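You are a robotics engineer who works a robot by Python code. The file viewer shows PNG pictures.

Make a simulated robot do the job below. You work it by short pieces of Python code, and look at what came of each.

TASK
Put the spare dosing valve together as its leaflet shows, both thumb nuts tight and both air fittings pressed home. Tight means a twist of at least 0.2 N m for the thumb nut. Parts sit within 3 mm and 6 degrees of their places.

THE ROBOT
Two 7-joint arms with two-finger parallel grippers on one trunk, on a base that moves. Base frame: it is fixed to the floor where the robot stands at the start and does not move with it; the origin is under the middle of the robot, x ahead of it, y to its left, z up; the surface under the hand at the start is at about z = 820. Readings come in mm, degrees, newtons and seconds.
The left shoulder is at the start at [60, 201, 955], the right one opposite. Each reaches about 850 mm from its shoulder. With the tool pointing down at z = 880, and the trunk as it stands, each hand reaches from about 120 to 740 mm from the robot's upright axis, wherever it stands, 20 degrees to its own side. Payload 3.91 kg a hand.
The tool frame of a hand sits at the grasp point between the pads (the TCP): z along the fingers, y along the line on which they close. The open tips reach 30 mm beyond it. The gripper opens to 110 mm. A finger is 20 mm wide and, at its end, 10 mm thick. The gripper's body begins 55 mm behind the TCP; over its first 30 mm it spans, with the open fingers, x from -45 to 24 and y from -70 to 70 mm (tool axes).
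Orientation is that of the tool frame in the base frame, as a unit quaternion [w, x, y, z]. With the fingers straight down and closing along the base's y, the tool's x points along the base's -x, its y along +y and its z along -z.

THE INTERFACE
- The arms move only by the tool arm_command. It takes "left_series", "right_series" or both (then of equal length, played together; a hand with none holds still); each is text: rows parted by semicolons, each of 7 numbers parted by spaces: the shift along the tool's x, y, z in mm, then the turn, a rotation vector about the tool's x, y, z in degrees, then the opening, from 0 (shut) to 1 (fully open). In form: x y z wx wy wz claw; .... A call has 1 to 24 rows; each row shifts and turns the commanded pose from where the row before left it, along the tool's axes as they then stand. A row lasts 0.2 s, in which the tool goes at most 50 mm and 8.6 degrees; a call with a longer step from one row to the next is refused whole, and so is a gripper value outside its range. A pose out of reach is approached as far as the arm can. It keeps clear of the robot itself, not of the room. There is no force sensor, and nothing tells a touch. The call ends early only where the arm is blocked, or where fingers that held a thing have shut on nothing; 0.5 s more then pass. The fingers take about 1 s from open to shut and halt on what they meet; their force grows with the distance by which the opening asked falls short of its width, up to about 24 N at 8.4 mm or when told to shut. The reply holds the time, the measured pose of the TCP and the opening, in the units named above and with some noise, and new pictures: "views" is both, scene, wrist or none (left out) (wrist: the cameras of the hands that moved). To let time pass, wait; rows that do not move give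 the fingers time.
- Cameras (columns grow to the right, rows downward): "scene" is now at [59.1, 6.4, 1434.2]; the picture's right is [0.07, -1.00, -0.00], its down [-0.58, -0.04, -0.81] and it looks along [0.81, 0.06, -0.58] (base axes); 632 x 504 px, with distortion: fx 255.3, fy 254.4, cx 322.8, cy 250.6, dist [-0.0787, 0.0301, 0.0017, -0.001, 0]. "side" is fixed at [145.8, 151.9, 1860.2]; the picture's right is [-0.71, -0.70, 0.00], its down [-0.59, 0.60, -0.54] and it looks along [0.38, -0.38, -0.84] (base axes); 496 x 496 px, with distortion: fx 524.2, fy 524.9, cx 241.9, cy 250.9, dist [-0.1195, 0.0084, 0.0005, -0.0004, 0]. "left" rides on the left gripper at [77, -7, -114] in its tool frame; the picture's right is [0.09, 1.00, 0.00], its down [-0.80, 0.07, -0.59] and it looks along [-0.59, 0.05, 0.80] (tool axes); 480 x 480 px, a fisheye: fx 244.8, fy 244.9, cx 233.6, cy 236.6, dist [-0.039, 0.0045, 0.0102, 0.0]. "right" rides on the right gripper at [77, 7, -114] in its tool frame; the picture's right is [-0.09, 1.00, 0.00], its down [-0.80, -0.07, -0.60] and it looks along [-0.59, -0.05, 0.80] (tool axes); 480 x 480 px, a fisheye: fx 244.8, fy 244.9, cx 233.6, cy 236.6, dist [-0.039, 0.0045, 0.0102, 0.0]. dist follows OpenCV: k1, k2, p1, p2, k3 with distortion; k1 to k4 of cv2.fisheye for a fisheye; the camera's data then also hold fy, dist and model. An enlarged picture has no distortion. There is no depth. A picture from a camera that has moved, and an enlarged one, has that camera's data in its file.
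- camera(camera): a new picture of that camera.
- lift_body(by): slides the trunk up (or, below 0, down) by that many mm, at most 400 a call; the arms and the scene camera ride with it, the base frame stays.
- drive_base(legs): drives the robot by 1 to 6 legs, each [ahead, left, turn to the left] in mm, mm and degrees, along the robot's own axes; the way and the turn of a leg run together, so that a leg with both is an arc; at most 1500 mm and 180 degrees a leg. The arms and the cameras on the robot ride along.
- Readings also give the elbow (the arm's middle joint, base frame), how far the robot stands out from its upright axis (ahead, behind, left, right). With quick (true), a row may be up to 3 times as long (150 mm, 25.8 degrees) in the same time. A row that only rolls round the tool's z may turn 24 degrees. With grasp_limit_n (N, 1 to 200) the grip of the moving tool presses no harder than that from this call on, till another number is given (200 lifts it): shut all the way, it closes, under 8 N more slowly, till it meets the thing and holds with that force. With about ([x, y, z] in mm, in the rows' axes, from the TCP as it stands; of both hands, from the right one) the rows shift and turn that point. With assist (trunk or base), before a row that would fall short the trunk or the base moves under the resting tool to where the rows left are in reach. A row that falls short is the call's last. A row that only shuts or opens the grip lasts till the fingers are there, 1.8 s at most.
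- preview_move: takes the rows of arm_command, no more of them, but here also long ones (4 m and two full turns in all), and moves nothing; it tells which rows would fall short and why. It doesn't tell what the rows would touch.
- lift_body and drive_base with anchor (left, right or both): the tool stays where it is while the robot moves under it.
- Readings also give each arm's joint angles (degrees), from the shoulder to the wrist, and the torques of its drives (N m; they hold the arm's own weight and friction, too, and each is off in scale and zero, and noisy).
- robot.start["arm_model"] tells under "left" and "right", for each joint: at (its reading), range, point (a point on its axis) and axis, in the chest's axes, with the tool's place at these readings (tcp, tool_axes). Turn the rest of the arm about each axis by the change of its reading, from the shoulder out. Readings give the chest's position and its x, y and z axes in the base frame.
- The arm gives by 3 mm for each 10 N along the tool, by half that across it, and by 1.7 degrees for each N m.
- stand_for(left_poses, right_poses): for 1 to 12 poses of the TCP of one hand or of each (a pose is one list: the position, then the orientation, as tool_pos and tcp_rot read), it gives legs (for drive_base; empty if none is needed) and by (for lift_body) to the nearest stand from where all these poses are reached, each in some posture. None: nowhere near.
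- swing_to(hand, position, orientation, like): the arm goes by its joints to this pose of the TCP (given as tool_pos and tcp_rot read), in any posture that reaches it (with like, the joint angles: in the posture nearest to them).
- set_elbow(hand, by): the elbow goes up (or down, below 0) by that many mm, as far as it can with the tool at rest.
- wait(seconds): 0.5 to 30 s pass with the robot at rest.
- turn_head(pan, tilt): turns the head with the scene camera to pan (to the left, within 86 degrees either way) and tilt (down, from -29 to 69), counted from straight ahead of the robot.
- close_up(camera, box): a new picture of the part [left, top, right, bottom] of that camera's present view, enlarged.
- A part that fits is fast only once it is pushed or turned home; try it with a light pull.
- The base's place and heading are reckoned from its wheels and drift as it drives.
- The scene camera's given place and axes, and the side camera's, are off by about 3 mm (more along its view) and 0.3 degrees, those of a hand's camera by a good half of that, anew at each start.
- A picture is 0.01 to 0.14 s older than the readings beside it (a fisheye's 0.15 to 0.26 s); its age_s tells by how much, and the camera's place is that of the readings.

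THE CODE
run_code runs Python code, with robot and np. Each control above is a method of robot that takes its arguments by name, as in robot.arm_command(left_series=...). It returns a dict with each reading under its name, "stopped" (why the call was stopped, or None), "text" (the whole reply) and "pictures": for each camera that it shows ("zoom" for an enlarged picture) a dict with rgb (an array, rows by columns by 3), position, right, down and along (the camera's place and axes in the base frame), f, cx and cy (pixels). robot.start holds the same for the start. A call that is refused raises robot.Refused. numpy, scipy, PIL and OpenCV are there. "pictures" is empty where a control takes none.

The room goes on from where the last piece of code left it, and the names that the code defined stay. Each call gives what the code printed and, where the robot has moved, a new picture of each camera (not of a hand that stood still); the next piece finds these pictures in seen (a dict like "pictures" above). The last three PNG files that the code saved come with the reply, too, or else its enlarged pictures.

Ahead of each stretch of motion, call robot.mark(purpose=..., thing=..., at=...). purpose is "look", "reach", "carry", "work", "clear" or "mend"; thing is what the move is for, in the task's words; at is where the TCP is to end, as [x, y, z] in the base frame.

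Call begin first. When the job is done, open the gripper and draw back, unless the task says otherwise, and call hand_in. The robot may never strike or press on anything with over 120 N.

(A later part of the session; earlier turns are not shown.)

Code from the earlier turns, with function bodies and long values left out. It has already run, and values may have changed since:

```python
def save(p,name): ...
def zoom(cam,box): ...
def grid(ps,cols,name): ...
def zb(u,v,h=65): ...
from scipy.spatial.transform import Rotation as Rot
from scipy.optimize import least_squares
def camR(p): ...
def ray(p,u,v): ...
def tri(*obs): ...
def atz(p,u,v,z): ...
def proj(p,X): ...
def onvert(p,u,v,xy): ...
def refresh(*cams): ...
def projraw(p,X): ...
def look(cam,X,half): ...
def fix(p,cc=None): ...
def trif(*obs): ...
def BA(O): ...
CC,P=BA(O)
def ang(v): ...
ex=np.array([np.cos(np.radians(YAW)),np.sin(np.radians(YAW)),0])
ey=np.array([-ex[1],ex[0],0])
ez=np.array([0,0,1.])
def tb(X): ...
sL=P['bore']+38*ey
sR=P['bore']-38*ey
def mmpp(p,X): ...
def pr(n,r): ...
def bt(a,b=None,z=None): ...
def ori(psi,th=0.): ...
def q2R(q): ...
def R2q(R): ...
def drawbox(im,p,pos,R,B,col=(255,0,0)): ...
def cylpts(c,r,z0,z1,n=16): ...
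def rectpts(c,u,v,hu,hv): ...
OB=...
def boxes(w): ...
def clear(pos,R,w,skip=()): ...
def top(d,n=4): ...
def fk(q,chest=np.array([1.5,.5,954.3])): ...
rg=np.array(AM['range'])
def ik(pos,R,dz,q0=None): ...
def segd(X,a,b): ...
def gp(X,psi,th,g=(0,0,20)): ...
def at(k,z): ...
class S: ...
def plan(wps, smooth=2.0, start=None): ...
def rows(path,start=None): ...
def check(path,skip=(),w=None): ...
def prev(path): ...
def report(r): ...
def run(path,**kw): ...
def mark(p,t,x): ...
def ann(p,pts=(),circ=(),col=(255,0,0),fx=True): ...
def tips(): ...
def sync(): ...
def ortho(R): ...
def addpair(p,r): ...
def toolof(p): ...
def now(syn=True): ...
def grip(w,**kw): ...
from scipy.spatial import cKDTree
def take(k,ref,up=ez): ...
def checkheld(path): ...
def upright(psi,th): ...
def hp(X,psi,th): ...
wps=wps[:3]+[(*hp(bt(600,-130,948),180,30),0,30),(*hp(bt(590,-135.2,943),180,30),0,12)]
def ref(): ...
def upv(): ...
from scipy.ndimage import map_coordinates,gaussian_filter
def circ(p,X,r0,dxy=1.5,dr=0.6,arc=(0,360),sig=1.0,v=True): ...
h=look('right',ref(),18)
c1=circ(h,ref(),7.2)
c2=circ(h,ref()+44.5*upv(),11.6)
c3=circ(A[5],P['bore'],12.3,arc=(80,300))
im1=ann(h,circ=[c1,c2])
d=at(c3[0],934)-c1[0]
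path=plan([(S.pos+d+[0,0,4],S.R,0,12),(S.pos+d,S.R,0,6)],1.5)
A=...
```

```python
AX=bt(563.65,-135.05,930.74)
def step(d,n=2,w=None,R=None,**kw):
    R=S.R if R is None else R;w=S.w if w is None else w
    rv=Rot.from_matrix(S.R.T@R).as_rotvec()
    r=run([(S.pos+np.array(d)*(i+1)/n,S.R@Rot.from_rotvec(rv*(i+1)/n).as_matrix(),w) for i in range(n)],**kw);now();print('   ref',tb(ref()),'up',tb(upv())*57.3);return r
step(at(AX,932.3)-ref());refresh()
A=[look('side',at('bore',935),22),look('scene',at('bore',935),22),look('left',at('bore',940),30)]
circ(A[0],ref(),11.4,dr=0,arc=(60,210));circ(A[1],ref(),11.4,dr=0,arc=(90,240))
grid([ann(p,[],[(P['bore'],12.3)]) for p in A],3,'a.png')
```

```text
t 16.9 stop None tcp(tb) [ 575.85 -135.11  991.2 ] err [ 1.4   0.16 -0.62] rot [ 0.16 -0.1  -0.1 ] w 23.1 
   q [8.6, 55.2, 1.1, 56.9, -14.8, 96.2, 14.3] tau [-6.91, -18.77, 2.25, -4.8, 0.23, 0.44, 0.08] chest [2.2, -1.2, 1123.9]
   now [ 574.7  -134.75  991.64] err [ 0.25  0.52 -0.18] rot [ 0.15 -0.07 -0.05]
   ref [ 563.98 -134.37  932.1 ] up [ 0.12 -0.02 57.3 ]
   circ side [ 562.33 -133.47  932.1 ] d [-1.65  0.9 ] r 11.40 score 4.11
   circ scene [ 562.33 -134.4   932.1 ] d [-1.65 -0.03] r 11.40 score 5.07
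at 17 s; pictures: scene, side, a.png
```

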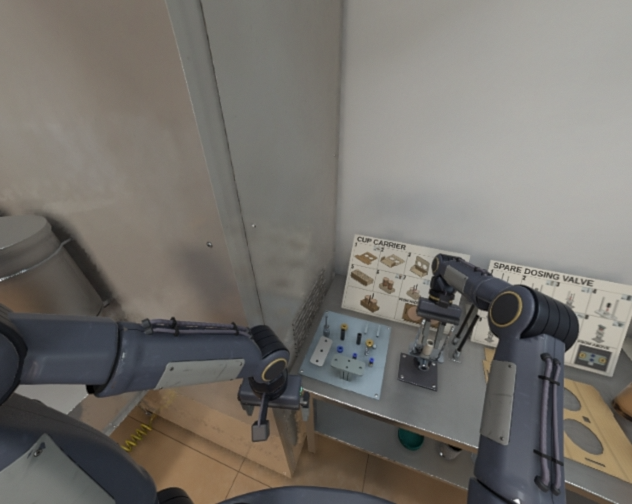

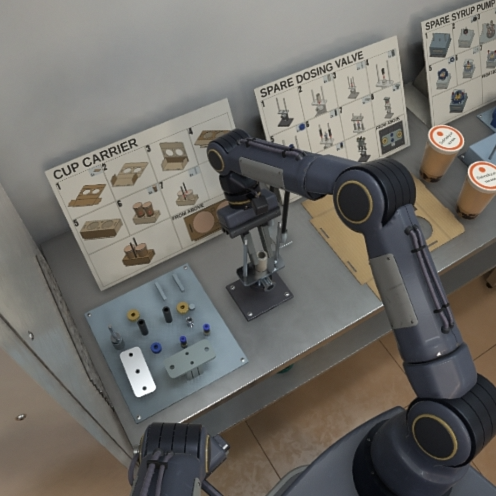

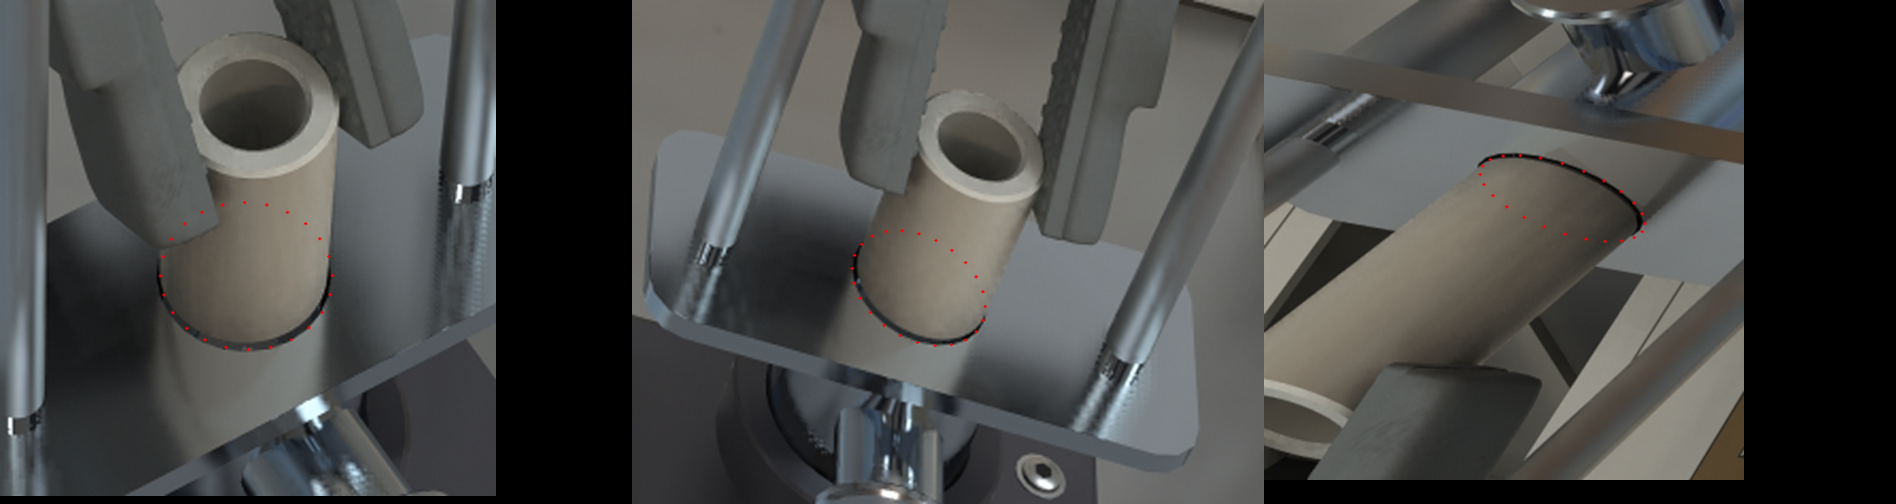

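```python
def jac(q):
    p,R,_=fk(q);J=np.zeros((6,7))
    for i in range(7):
        q2=np.array(q,float);q2[i]+=0.01;p2,R2,_=fk(q2);J[:3,i]=(p2-p)/1000/np.radians(0.01);J[3:,i]=Rot.from_matrix(R2@R.T).as_rotvec()/np.radians(0.01)
    return J
def force(r0,r1=None):
    r1=r1 or S.last;J=jac(r1['right_joint angles']);dt=np.array(r1['right_joint torques'])-r0['right_joint torques'];W=1/np.array([.5,.5,.25,.3,.1,.1,.05])
    F=np.linalg.lstsq(J[:3].T*W[:,None],dt*W,rcond=None)[0];print('   pushes with (table axes)',tb(F));return F
r0=S.last
step(bt(-0.1,-0.4,-6),3);F=force(r0)
if abs(F[2])<6 and ref()[2]<927:
    step(bt(0,0,904.5-ref()[2]),4);force(r0)
refresh()
def three(X,h,name='a.png',pts=(),circs=(),cams=('right','side','scene','left')):
    global A
    refresh();A=[]
    for c in cams:
        try:A.append(look(c,X,h))
        except robot.Refused:pass
    grid([ann(p,pts,circs) for p in A],len(A),name)
three(at('bore',940),28)
```

```text
t 17.8 stop None tcp(tb) [ 575.15 -135.6   984.6 ] err [ 0.55 -0.45 -1.04] rot [ 0.01 -0.03 -0.05] w 23.1 
   q [8.8, 55.6, 1.1, 57.1, -14.8, 95.5, 14.3] tau [-7.07, -18.27, 2.07, -4.75, 0.09, 0.44, 0.06] chest [2.2, -1.2, 1123.9]
   now [ 574.11 -135.59  985.95] err [-0.49 -0.44  0.3 ] rot [-0.02 -0.02 -0.04]
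   ref [ 563.4  -135.22  926.41] up [ 0.11 -0.   57.3 ]
   pushes with (table axes) [-0.12 -0.42 -0.6 ]
t 18.9 stop None tcp(tb) [ 575.85 -135.11  964.1 ] err [1.74 0.48 0.06] rot [0.03 0.24 0.09] w 23.1 
   q [9.4, 57.7, 0.8, 57.0, -14.9, 93.6, 14.0] tau [-5.97, -18.81, 2.01, -6.0, -0.14, -0.08, 0.0] chest [2.0, -1.0, 1123.9]
   now [ 573.88 -136.45  964.5 ] err [-0.23 -0.86  0.46] rot [-0.04  0.35  0.07]
   ref [ 562.81 -136.14  905.03] up [ 0.46  0.04 57.3 ]
   pushes with (table axes) [ 3.21 -1.04 -0.55]
at 19 s; pictures: scene, right, side
```

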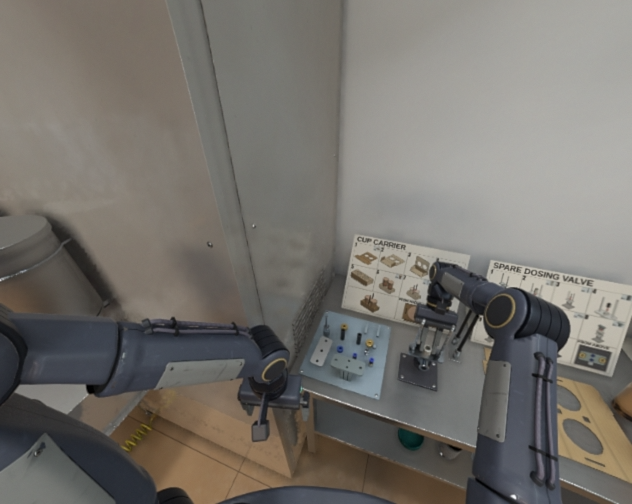

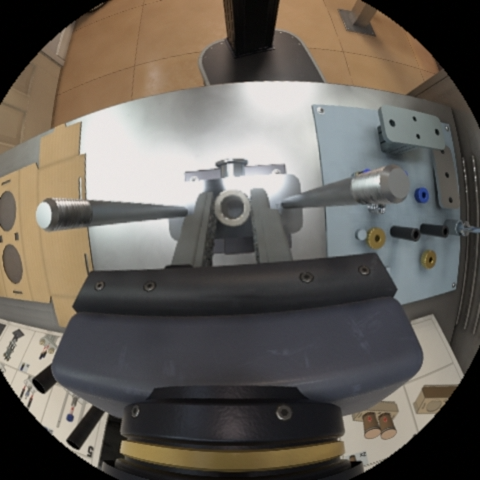

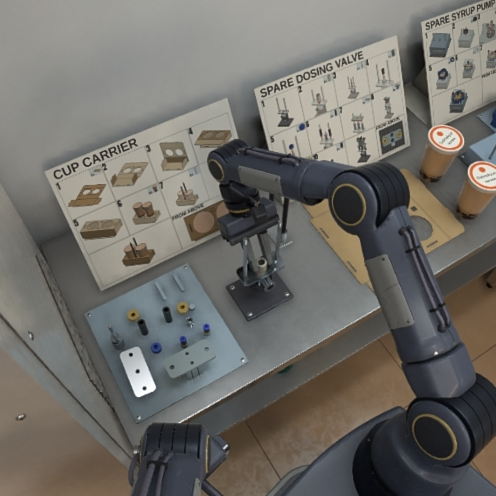

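```python
def three(X,h,name='a.png',pts=(),circs=(),cams=('side','scene','left')):
    global A
    refresh();A=[]
    for c in cams:
        try:A.append(look(c,X,h))
        except robot.Refused:pass
    ims=[ann(p,pts,circs) for p in A]
    grid(ims,len(A) if len(A)<4 else 2,name)
mark('clear','bush of the dosing valve',S.pos+bt(40,0,40))
grip(32);now()
three(at('bore',940),28)
```

```text
t 19.7 stop None tcp(tb) [ 575.53 -134.67  963.5 ] err [ 1.65  1.77 -1.  ] rot [ 0.26 -0.45  0.1 ] w 31.8 
   q [9.5, 57.4, 0.9, 57.3, -14.9, 93.1, 13.9] tau [-6.56, -18.88, 2.04, -4.54, 0.1, 0.4, 0.07] chest [2.2, -1.2, 1123.9]
   now [ 576.18 -135.65  965.36] err [2.3  0.8  0.85] rot [ 0.18 -0.53 -0.04]
at 20 s; pictures: scene, right, side, a.png
```

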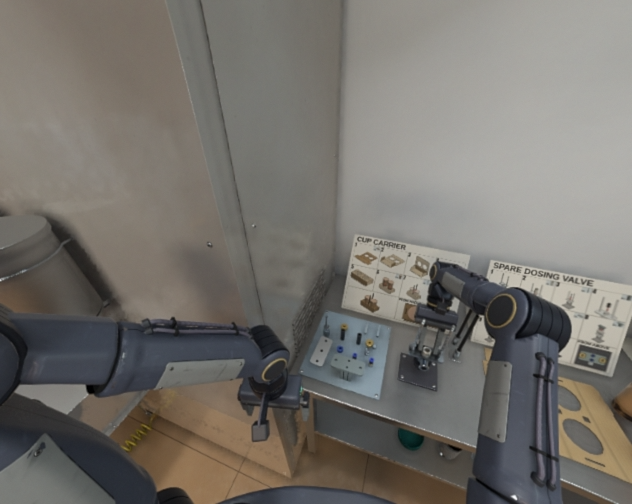

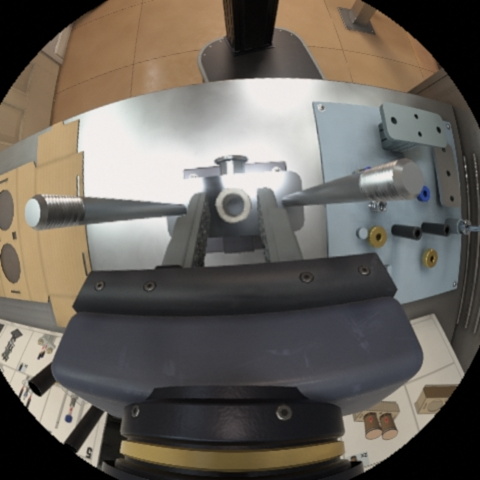

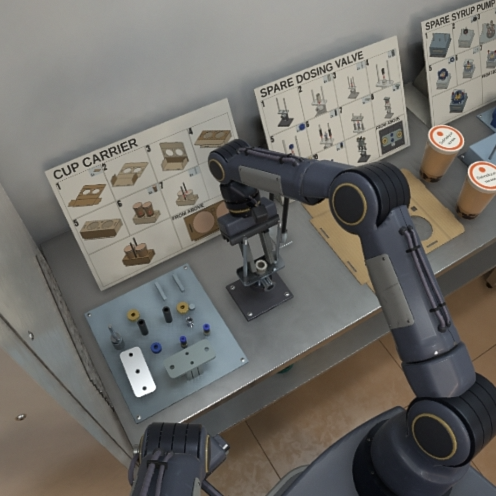

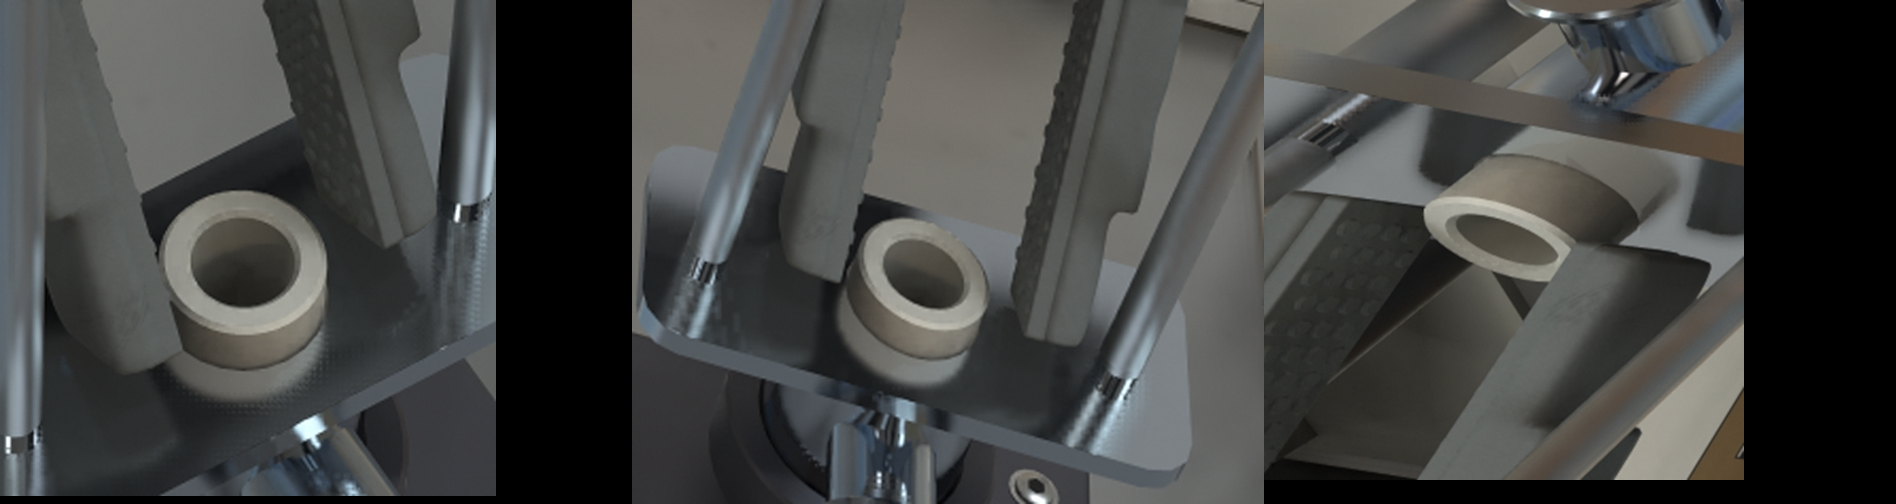

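```python
pr('bush top',trif((A[0],243,262),(A[1],923-632,273),(A[2],1505-1264,238)))
OB['bushIn']=cylpts(AX,12,930,941)
gS,RS=gp(at('stem',906),105,30)
mark('reach','stem of the dosing valve',gS)
path=plan([(S.pos+bt(30,0,30),S.R,32,18),(*gp(bt(612,-120,990),180,30),32,28),(*gp(bt(612,-40,990),160,30),30,38),(gS+bt(4,-25,32),RS,26,38),(gS+bt(2,-8,16),RS,26,14)])
assert check(path)>2.5;run(path);now()
three(at('stem',890),45,pts=[P['stem']],circs=[(at('stem',869),10),(at('stem',856),11)],cams=('right','side','scene'))
```

```text
bush top [ 511.27 -272.83  940.17] table [ 563.53 -135.15  940.17] [0.56 0.34 0.76]
17 rows; clear [('studR', 3.6), ('bushIn', 3.7), ('studL', 4.5), ('flange', 4.7), ('stem', 7.9)]
t 23.6 stop None tcp(tb) [605.93 172.71 936.7 ] err [-1.93  1.21 -2.62] rot [-0.35  0.   -0.12] w 26.1 
   q [-10.9, 68.8, -1.4, 54.0, 13.1, 56.3, 92.9] tau [-7.14, -19.8, 2.34, -5.44, 0.45, -0.12, -0.01] chest [1.9, -0.6, 1125.3]
   now [604.95 172.65 938.19] err [-2.9   1.14 -1.13] rot [-0.23  0.11 -0.21]
at 24 s; pictures: scene, right, side, a.png
```

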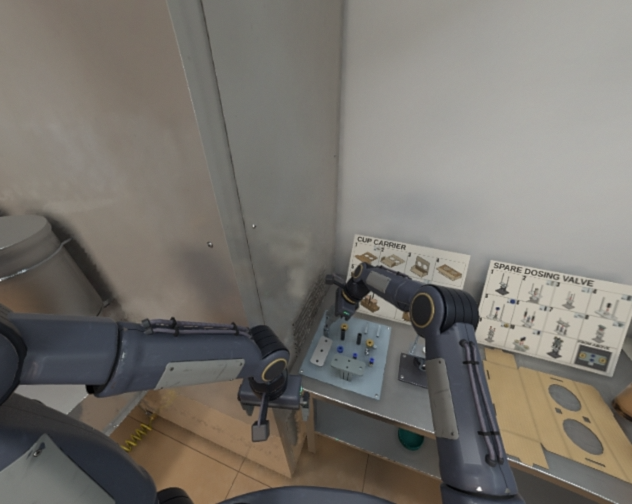

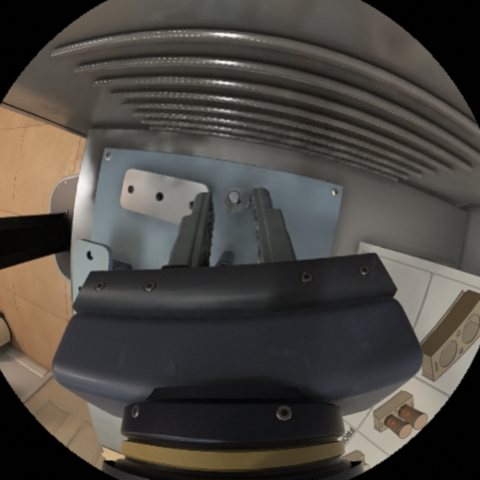

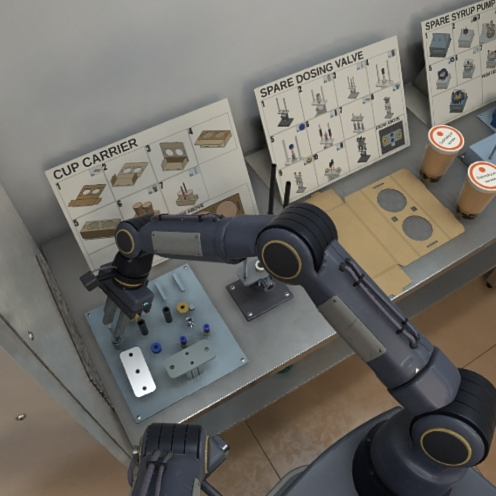

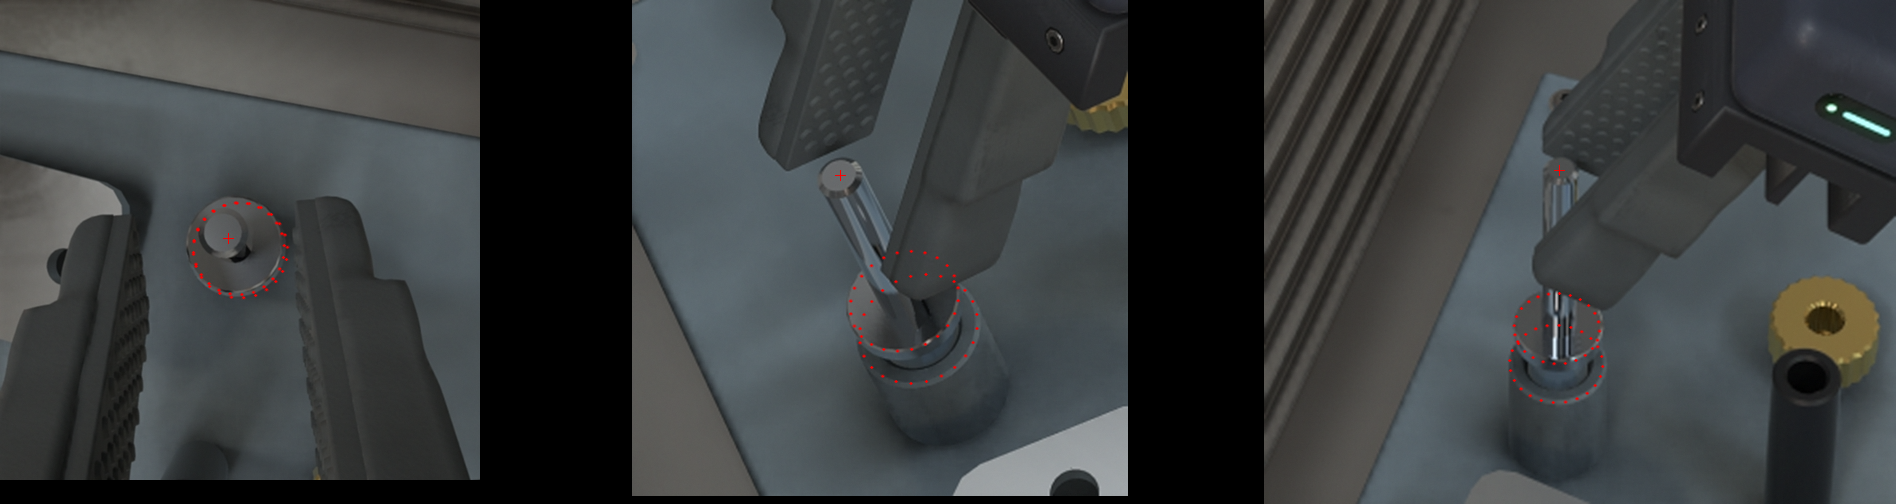

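```python
print('bush g',S.g,S.g+44*S.up)
h=look('right',P['stem'],12);c,_=circ(h,P['stem']-[0,0,1],3.9,dr=0.3)
gS,RS=gp(at(c,906),105,30,(0,.3,20))
run(plan([(gS,RS,18,8)],1.5));now()
h2=look('right',P['stem'],12);c2,_=circ(h2,P['stem']-[0,0,1],3.9,dr=0.3);gy=(S.R.T@(c2-S.pos))[1]-0.3;print('off',gy)
if abs(gy)<2.5:
    run([(S.pos+S.R[:,1]*gy,S.R,13),(S.pos+S.R[:,1]*gy,S.R,0)]);now()
three(at('stem',890),40,pts=[P['stem']],circs=[(at('stem',869),10),(at('stem',856),11)],cams=('right','side','scene'))
```

```text
bush g [-21.03   0.23  56.72] [ 1.25  0.31 18.78]
   circ right [602.13 189.91 923.72] d [-1.14  0.75] r 4.02 score 2.75
t 25.4 stop None tcp(tb) [605.36 178.46 920.5 ] err [ 0.94 -1.72 -2.82] rot [-0.29  0.1  -0.1 ] w 18.6 
   q [-11.0, 71.3, -1.4, 52.0, 13.2, 55.8, 92.9] tau [-6.9, -20.46, 2.38, -5.31, 0.46, -0.05, -0.02] chest [2.0, -0.6, 1125.3]
   now [606.61 178.32 923.01] err [ 2.18 -1.85 -0.31] rot [-0.34  0.03 -0.1 ]
   circ right [603.6  187.51 923.72] d [ 0.33 -1.65] r 3.60 score 2.84
off -0.8474135726391774
t 26.6 stop None tcp(tb) [605.05 178.48 921.9 ] err [-0.74  0.37 -1.11] rot [ 0.29 -0.14  0.35] w 7.1 
   q [-10.7, 71.0, -1.1, 52.8, 13.3, 55.3, 92.3] tau [-7.48, -20.4, 2.5, -5.57, 0.52, -0.06, 0.04] chest [2.0, -0.6, 1125.3]
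   now [605.29 177.85 922.26] err [-0.5  -0.26 -0.75] rot [0.25 0.03 0.18]
at 27 s; pictures: scene, right, side, a.png
```

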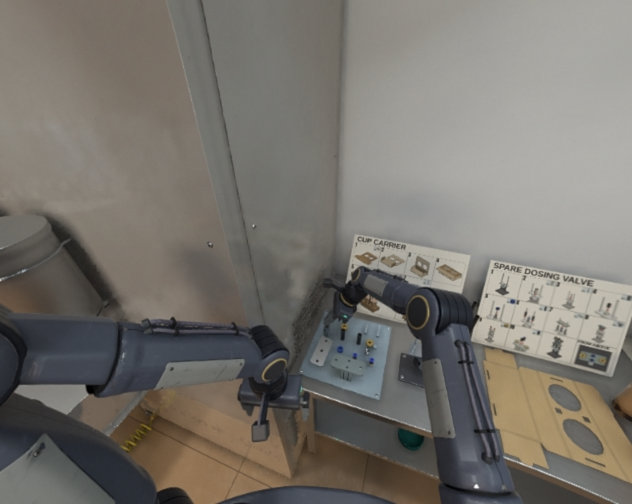

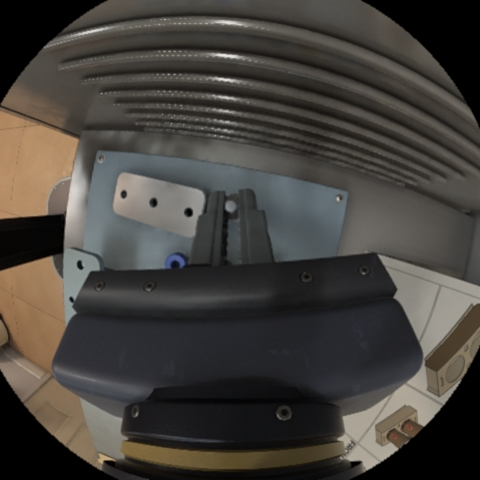

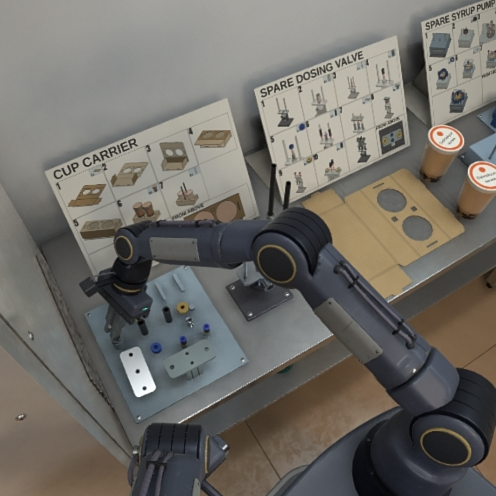

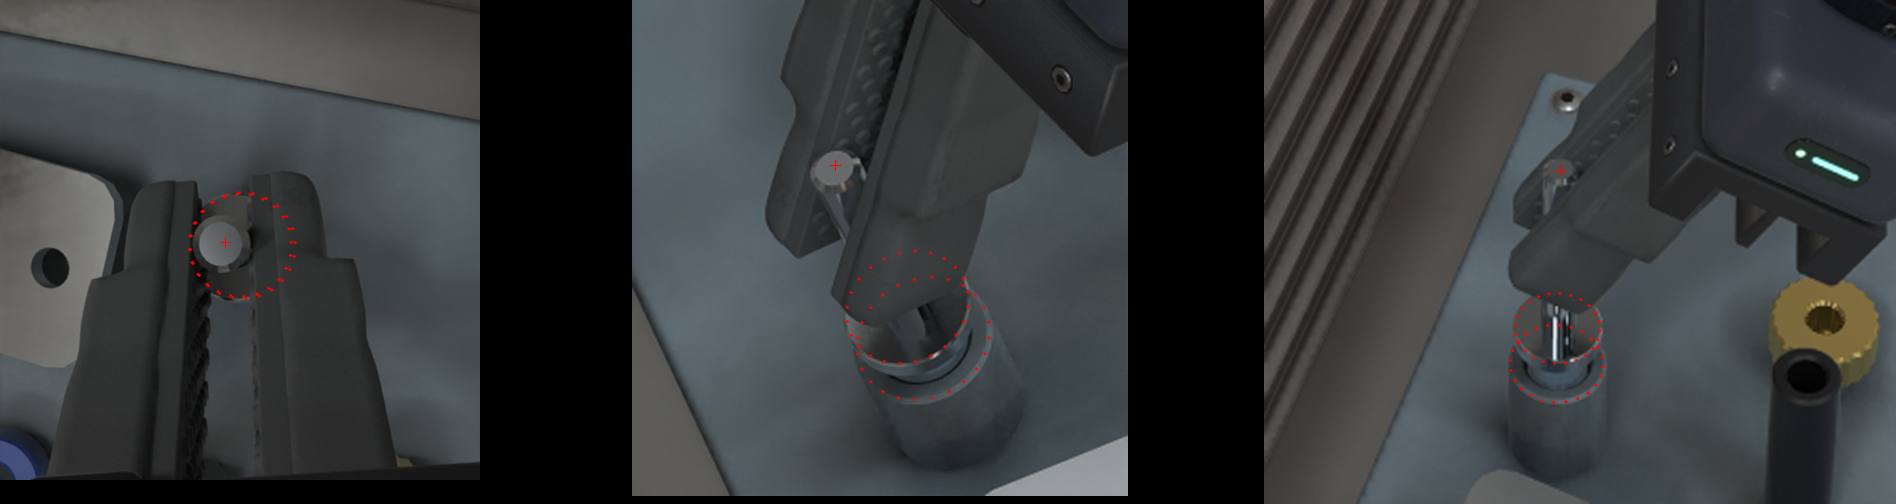

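```python
take('stem',at('stem',826.5));S.g[1]=0.25;S.up[1]=0
mark('carry','stem of the dosing valve',hp(at(AX,901),180,30)[0])
wps=[(S.pos+[0,0,25],S.R,0,12),(S.pos+[0,0,68],S.R,0,22),(*hp(bt(603,90,925),125,30),0,35),(*hp(bt(605,-60,962),160,30),0,35),(*hp(bt(597,-130,958),180,30),0,30),(*hp(at(AX,953),180,30),0,16),(*hp(at(AX,945),180,30),0,6)]
path=plan(wps);a=check(path,w=8);checkheld(path[4:]);assert a>8
run(path);now();print(tb(ref()),tb(upv())*57.3)
three(at(AX,960),38,pts=[ref(),ref()+98.2*upv()],circs=[(at(AX,940.4),7.4),(ref(),7),(ref()+42.4*upv(),10)])
```

```text
held ref in tool [-37.85   1.14  88.71] up [ 49.89  -0.15 -86.67]
20 rows; clear [('studL', 15.6), ('studR', 15.9), ('cup', 36.2), ('wall', 38.6), ('plate', 46.1)]
   held clear [('studL', 21.9), ('cup', 24.2), ('studR', 25.0), ('plate', 36.0)]
t 31.5 stop None tcp(tb) [ 577.77 -134.92 1037.3 ] err [ 2.73  0.38 -3.47] rot [ 0.26 -0.07  0.38] w 7.1 
   q [7.0, 51.5, 1.5, 54.9, -14.5, 101.4, 14.1] tau [-7.05, -18.37, 2.22, -5.0, 0.22, 0.46, 0.05] chest [1.8, -0.7, 1123.1]
   now [ 576.73 -135.91 1038.23] err [ 1.69 -0.61 -2.54] rot [ 0.31 -0.05  0.33]
[ 565.43 -135.21  942.46] [-0.09 -0.31 57.3 ]
at 32 s; pictures: scene, right, side, a.png
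```

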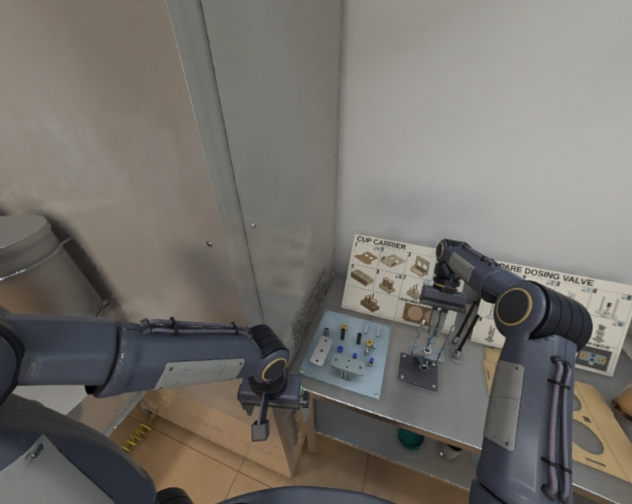

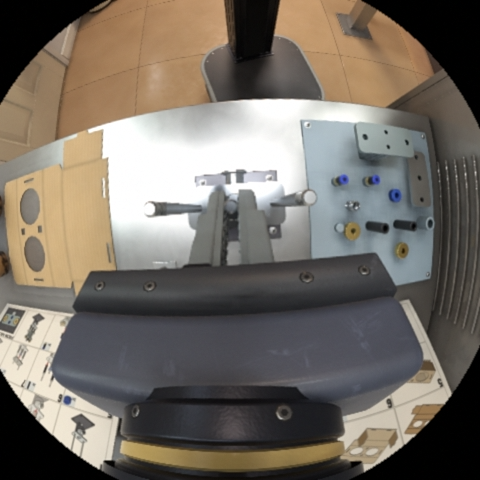

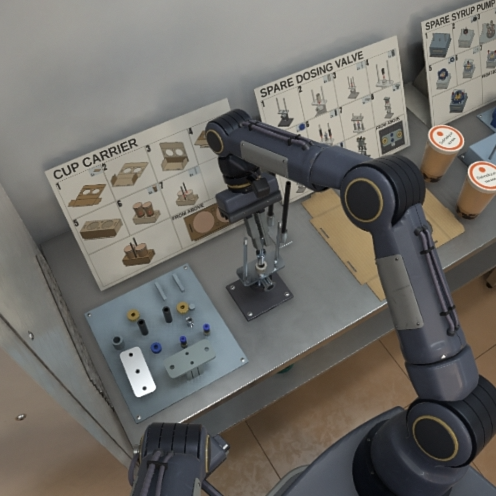

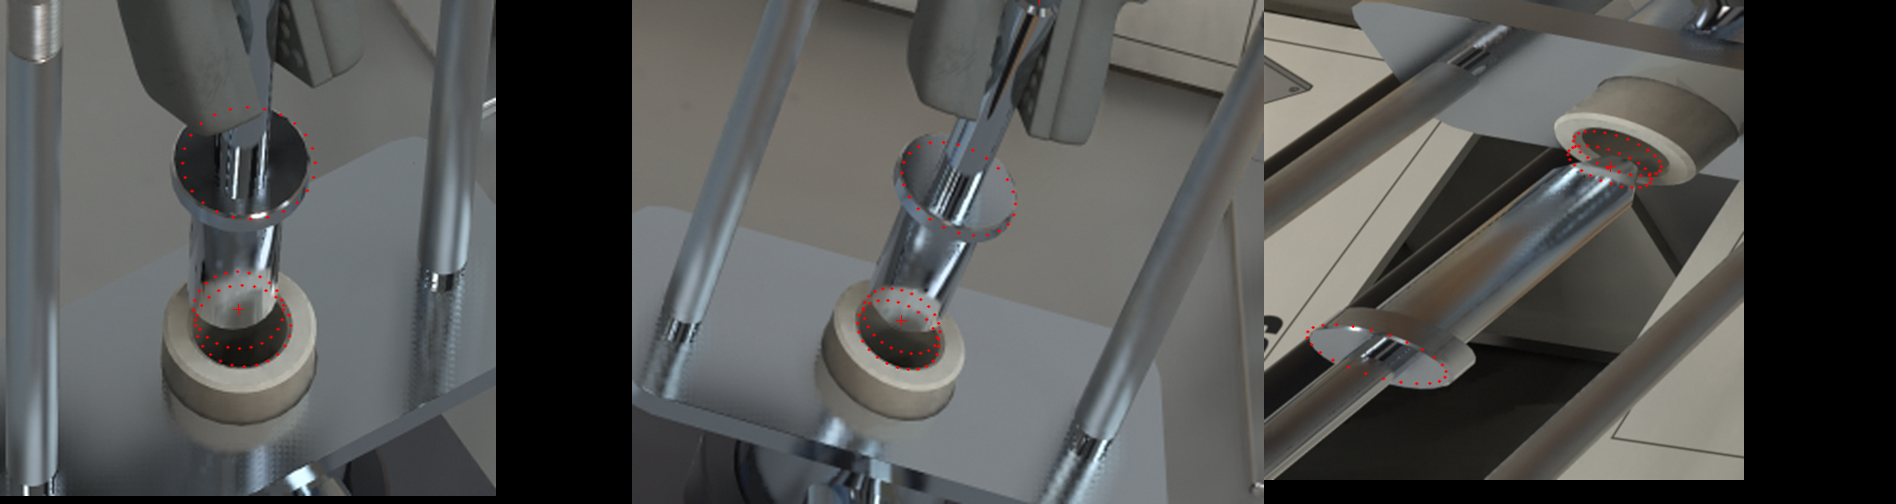

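```python
r0=S.last
run([(S.pos+bt(-1.7,-0.3,-1),S.R,0),(S.pos+bt(-1.7,-0.3,-4),S.R,0),(S.pos+bt(-1.7,-0.3,-8),S.R,0),(S.pos+bt(-1.7,-0.3,-13),S.R,0)]);now();print(tb(ref()));F=force(r0)
if abs(F[2])<5:
    step(at(AX,902.6)-ref(),4);force(r0)
three(at(AX,950),30)
```

```text
t 32.7 stop None tcp(tb) [ 575.18 -135.7  1025.3 ] err [0.15 0.52 0.07] rot [ 0.06 -0.    0.02] w 7.1 
   q [7.4, 52.0, 1.4, 56.4, -14.6, 99.4, 14.1] tau [-6.37, -18.38, 2.13, -4.96, 0.14, 0.49, 0.03] chest [1.9, -0.7, 1123.1]
   now [ 574.78 -135.66 1025.7 ] err [-0.24  0.56  0.47] rot [0.06 0.15 0.02]
[ 563.23 -134.86  929.96]
   pushes with (table axes) [-0.14 -0.5  -0.2 ]
t 33.9 stop None tcp(tb) [ 574.88 -135.36  997.7 ] err [-0.32  0.49 -0.65] rot [-0.   -0.16  0.  ] w 7.1 
   q [8.2, 54.0, 1.1, 57.4, -14.8, 96.2, 13.9] tau [-6.09, -18.65, 2.0, -4.76, 0.1, 0.49, -0.01] chest [1.9, -0.7, 1123.1]
   now [ 575.08 -134.87  999.63] err [-0.12  0.98  1.28] rot [-0.07 -0.1   0.01]
   ref [ 563.69 -134.19  903.86] up [-0.04 -0.3  57.3 ]
   pushes with (table axes) [-0.27 -0.78 -0.35]
at 34 s; pictures: scene, right, side, a.png
```

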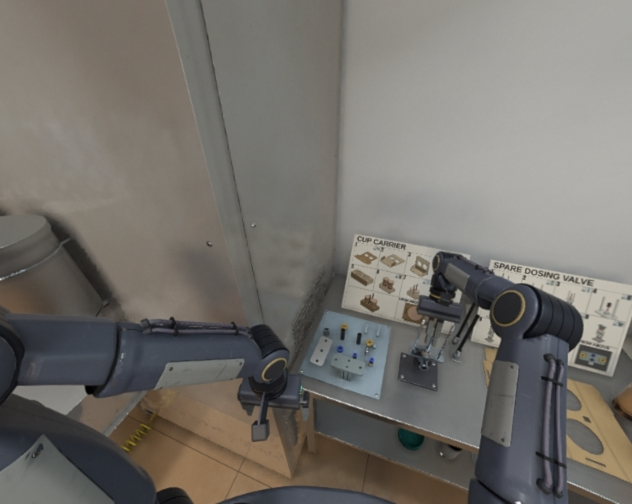

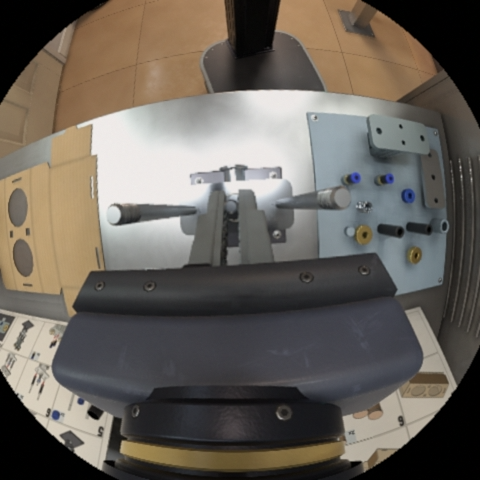

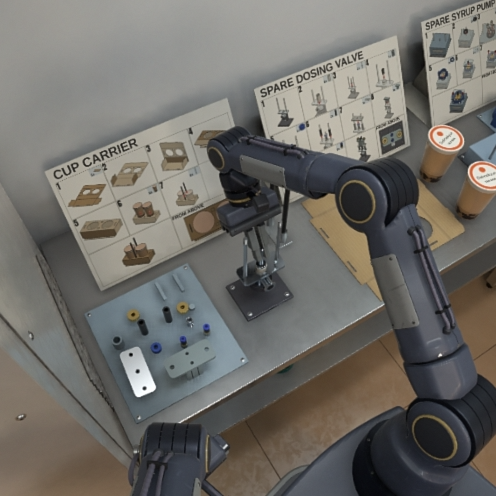

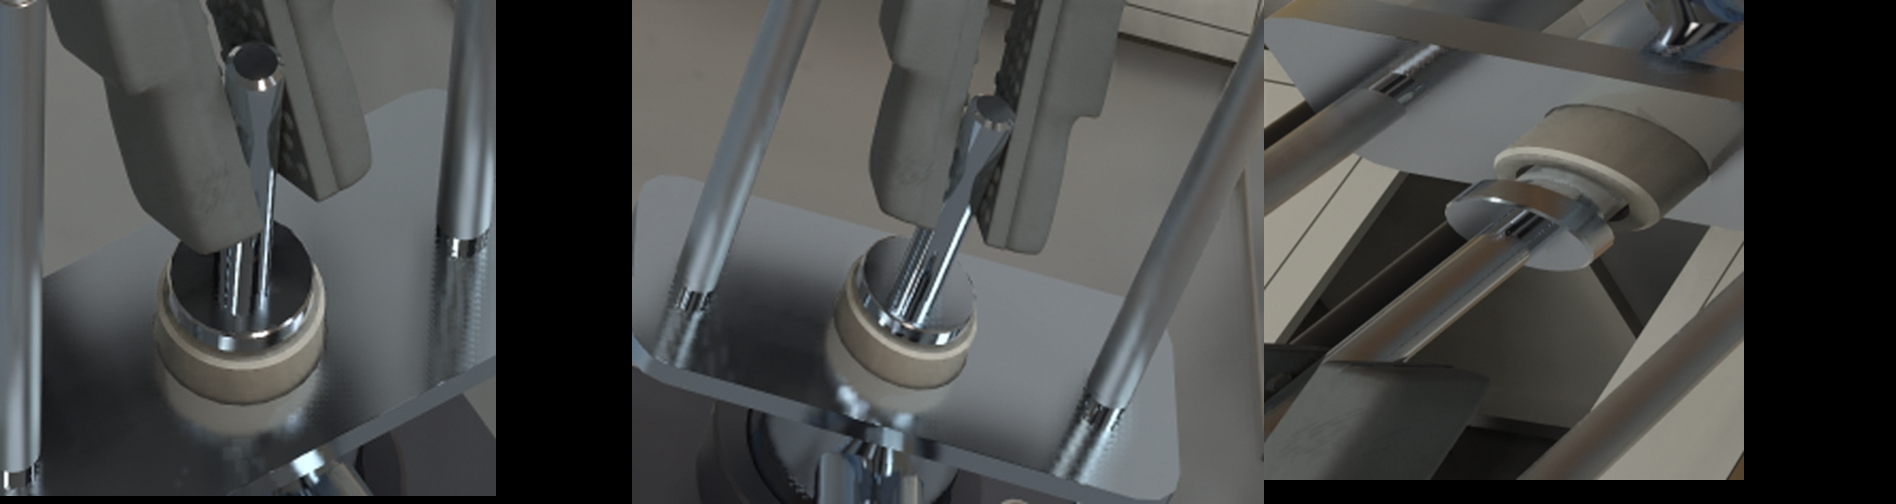

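```python
run([(S.pos+[0,0,-1.5],S.R,0)])
mark('clear','stem of the dosing valve',S.pos+bt(40,0,10))
grip(24);now()
def ik(pos,R,dz=168.7,q0=None,q3=0.):
    q0=np.array(S.last['right_joint angles'] if q0 is None else q0,float);ch=np.array([2,-.7,954.3+dz])
    def f(q):
        p,Rq,_=fk(q,ch);return np.r_[p-pos,200*Rot.from_matrix(Rq@R.T).as_rotvec(),0.05*(q[2]-q3)]
    s=least_squares(f,np.clip(q0,rg[:,0]+1,rg[:,1]-1),bounds=(rg[:,0],rg[:,1]));return s.x,np.linalg.norm(s.fun[:6]),fk(s.x,ch)[2]
TALL=np.r_[OB['studL'],OB['studR'],OB['straws']]
def arm(pos,R,q3=0.):
    q,e,pts=ik(pos,R,q3=q3);return q.round(0),round(e,1),round(segd(TALL,pts[4],pts[5]))
for k,z,w in(('spring',845,26),('collar',842.5,31)):
  for ps in(90,105,120,135,150,165,180,195,210):
    pos,R=gp(at(k,z),ps,30);print(k,ps,top(clear(pos,R,w,[k,'spring']),4),arm(pos,R),arm(pos,R,5)[2])
three(at(AX,970),40)
```

```text
t 34.3 stop None tcp(tb) [ 576.72 -134.88  997.3 ] err [ 1.64 -0.01 -0.83] rot [-0.07  0.15  0.03] w 7.1 
   q [8.2, 54.3, 1.0, 57.2, -14.8, 96.3, 13.9] tau [-7.22, -18.28, 2.0, -5.63, 0.16, 0.48, 0.04] chest [1.8, -0.7, 1123.1]
t 35.2 stop None tcp(tb) [ 576.99 -135.12  997.5 ] err [ 1.91 -0.25 -0.63] rot [ 0.    0.19 -0.12] w 23.9 
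   q [8.2, 54.3, 1.0, 57.0, -14.8, 96.4, 13.9] tau [-6.41, -18.49, 2.08, -4.99, 0.13, 0.47, 0.02] chest [1.8, -0.7, 1123.1]
   now [ 576.29 -134.91  997.4 ] err [ 1.21 -0.04 -0.73] rot [ 0.03  0.15 -0.09]
spring 90 [('nutB', 0.0), ('studL', 0.0), ('fitB', 2.7), ('tray', 4.7)] (array([ 5., 58., -0., 85., 19., 32., 82.]), np.float64(0.0), 9) 8
spring 105 [('nutB', 0.0), ('studL', 0.0), ('tray', 4.7), ('fitB', 6.8)] (array([ 5., 61., -0., 77., 14., 43., 74.]), np.float64(0.0), 12) 10
spring 120 [('nutB', 0.2), ('tray', 4.7), ('fitB', 8.5), ('spB', 13.7)] (array([ 5., 65., -0., 69., 10., 55., 65.]), np.float64(0.0), 27) 26
spring 135 [('tray', 4.7), ('nutB', 5.1), ('fitB', 8.8), ('spB', 13.3)] (array([ 3., 69.,  0., 60.,  6., 66., 56.]), np.float64(0.0), 40) 38
spring 150 [('tray', 4.7), ('fitB', 8.9), ('nutB', 9.5), ('spB', 10.3)] (array([ 1., 74.,  0., 51.,  1., 76., 46.]), np.float64(0.0), 51) 47
spring 165 [('tray', 4.7), ('spB', 5.6), ('fitB', 10.8), ('nutB', 12.9)] (array([-1., 78.,  0., 43., -3., 85., 36.]), np.float64(0.0), 62) 58
spring 180 [('spB', 0.0), ('tray', 4.7), ('nutB', 15.1), ('post', 16.0)] (array([-3., 82.,  0., 36., -9., 92., 25.]), np.float64(0.0), 76) 72
spring 195 [('spB', 3.1), ('tray', 4.7), ('post', 10.7), ('nutB', 11.3)] (array([ -6.,  85.,   0.,  32., -15.,  96.,  13.]), np.float64(0.0), 94) 89
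spring 210 [('tray', 4.7), ('post', 6.8), ('nutB', 7.5), ('spB', 7.6)] (array([ -8.,  86.,   0.,  31., -21.,  97.,   2.]), np.float64(0.0), 113) 109
collar 90 [('tray', 2.2), ('cyl', 6.9), ('spA', 11.5), ('spB', 18.0)] (array([-5., 64., -0., 82., 18., 28., 92.]), np.float64(0.0), 87) 83
collar 105 [('tray', 2.2), ('spA', 9.3), ('spB', 10.6), ('plate', 14.2)] (array([-4., 66., -0., 74., 15., 40., 82.]), np.float64(0.0), 81) 77
collar 120 [('tray', 2.2), ('spA', 5.4), ('plate', 8.5), ('spB', 8.9)] (array([-4., 70., -0., 65., 12., 53., 72.]), np.float64(0.0), 84) 79
collar 135 [('spA', 0.0), ('tray', 2.2), ('plate', 4.8), ('spB', 8.9)] (array([-5., 75.,  0., 55.,  8., 65., 63.]), np.float64(0.0), 92) 86
collar 150 [('spA', 0.6), ('tray', 2.2), ('plate', 2.7), ('spB', 8.9)] (array([-7., 80.,  0., 44.,  4., 76., 53.]), np.float64(0.0), 102) 97
collar 165 [('tray', 2.2), ('plate', 2.7), ('spA', 6.0), ('spB', 13.0)] (array([-8., 86.,  0., 32., -0., 88., 43.]), np.float64(0.0), 115) 111
collar 180 [('plate', 0.8), ('tray', 2.2), ('spA', 11.3), ('spB', 18.4)] (array([-11.,  93.,   0.,  19.,  -5.,  99.,  31.]), np.float64(0.0), 133) 129
collar 195 [('plate', 0.1), ('tray', 2.2), ('spA', 10.1), ('fitA', 23.0)] (array([-13., 102.,   0.,   2., -11., 110.,  17.]), np.float64(1.4), 158) 157
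collar 210 [('plate', 1.2), ('tray', 2.2), ('spA', 5.2), ('wall', 15.7)] (array([-15., 102.,   0.,   2., -17., 111.,   4.]), np.float64(5.0), 177) 177
at 35 s; pictures: scene, right, side, a.png
```

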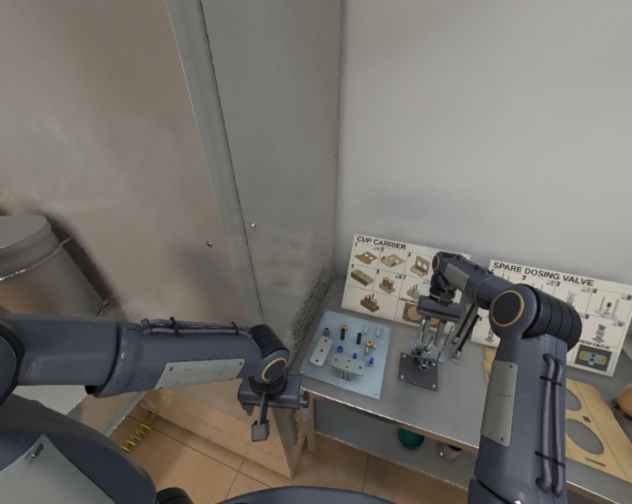

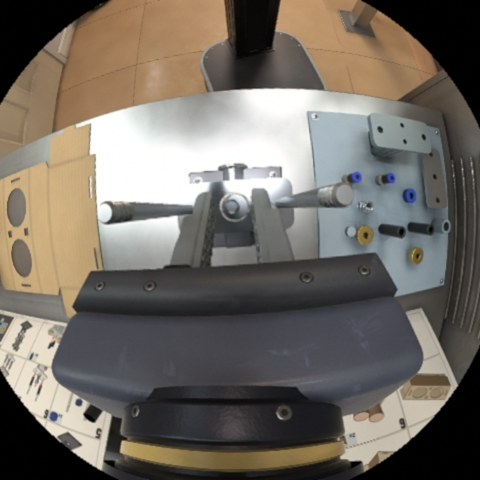

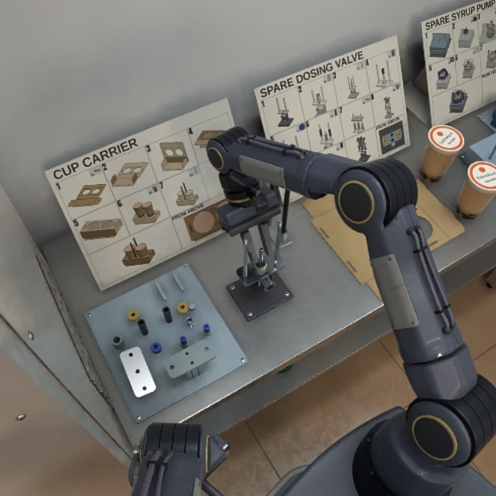

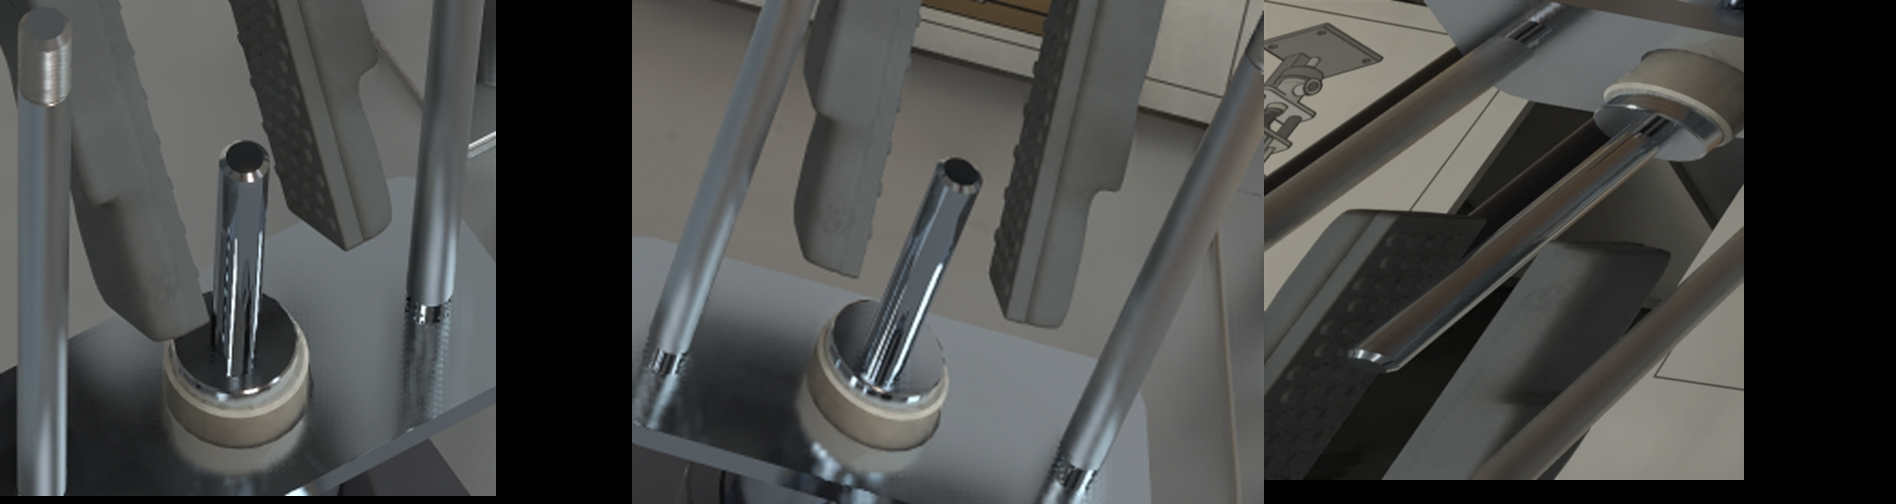

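```python
X,e=trif((A[0],245,158),(A[1],959-632,171),(A[2],1373-1264,366));pr('stem top',(X,e));STEM=X
OB['stemIn']=np.r_[cylpts(X,4,944,X[2]),cylpts(AX,10,940,944.5)]
def checkarm(path):
    o=[arm(p,R) for p,R,w in path];Q=np.array([x[0] for x in o]);print('   arm: forearm-stud',min(x[2] for x in o),'ikerr',max(x[1] for x in o),'q4min',Q[:,3].min(),'q6max',Q[:,5].max(),'q7',Q[:,6].min(),Q[:,6].max());return min(x[2] for x in o)
gS,RS=gp(at('spring',845.5),212,30,(0,.3,20))
path=plan([(S.pos+bt(25,0,8),S.R,24,16),(*gp(bt(605,-120,985),180,30),24,28),(*gp(bt(607,-55,975),185,30),24,36),(*gp(bt(574,30,915),208,30),24,30),(gS+[0,0,22],RS,24,18)])
a=check(path);b=checkarm(path);prev(path)
check(plan([(gS,RS,24,6)],start=path[-1]),[]) if 0 else None
if a>3.5 and b>65:
    mark('reach','spring of the dosing valve',gS);run(path);now()
    three(at('spring',850),40,pts=[P['spring']],circs=[(P['spring'],7.6)],cams=('right','side','scene'))
```

```text
stem top [ 513.46 -272.8   998.21] table [ 565.64 -134.56  998.21] [0.48 0.39 0.4 ]
13 rows; clear [('spring', 5.8), ('stemIn', 6.8), ('studL', 7.9), ('studR', 8.3), ('nutB', 18.5)]
   arm: forearm-stud 124 ikerr 0.0 q4min 33.0 q6max 107.0 q7 1.0 13.0
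every row is in reach
t 38.8 stop None tcp(tb) [578.66  40.57 884.  ] err [-0.49 -0.87 -0.82] rot [-0.43 -0.17 -0.01] w 23.9 
   q [-8.8, 82.9, 1.4, 34.1, -22.7, 97.9, 1.4] tau [-6.94, -21.01, 1.43, -5.29, -0.04, 0.54, -0.02] chest [2.4, 0.2, 1123.6]
   now [579.19  41.67 884.2 ] err [ 0.04  0.23 -0.62] rot [-0.37 -0.25  0.04]
at 39 s; pictures: scene, right, side, a.png
```

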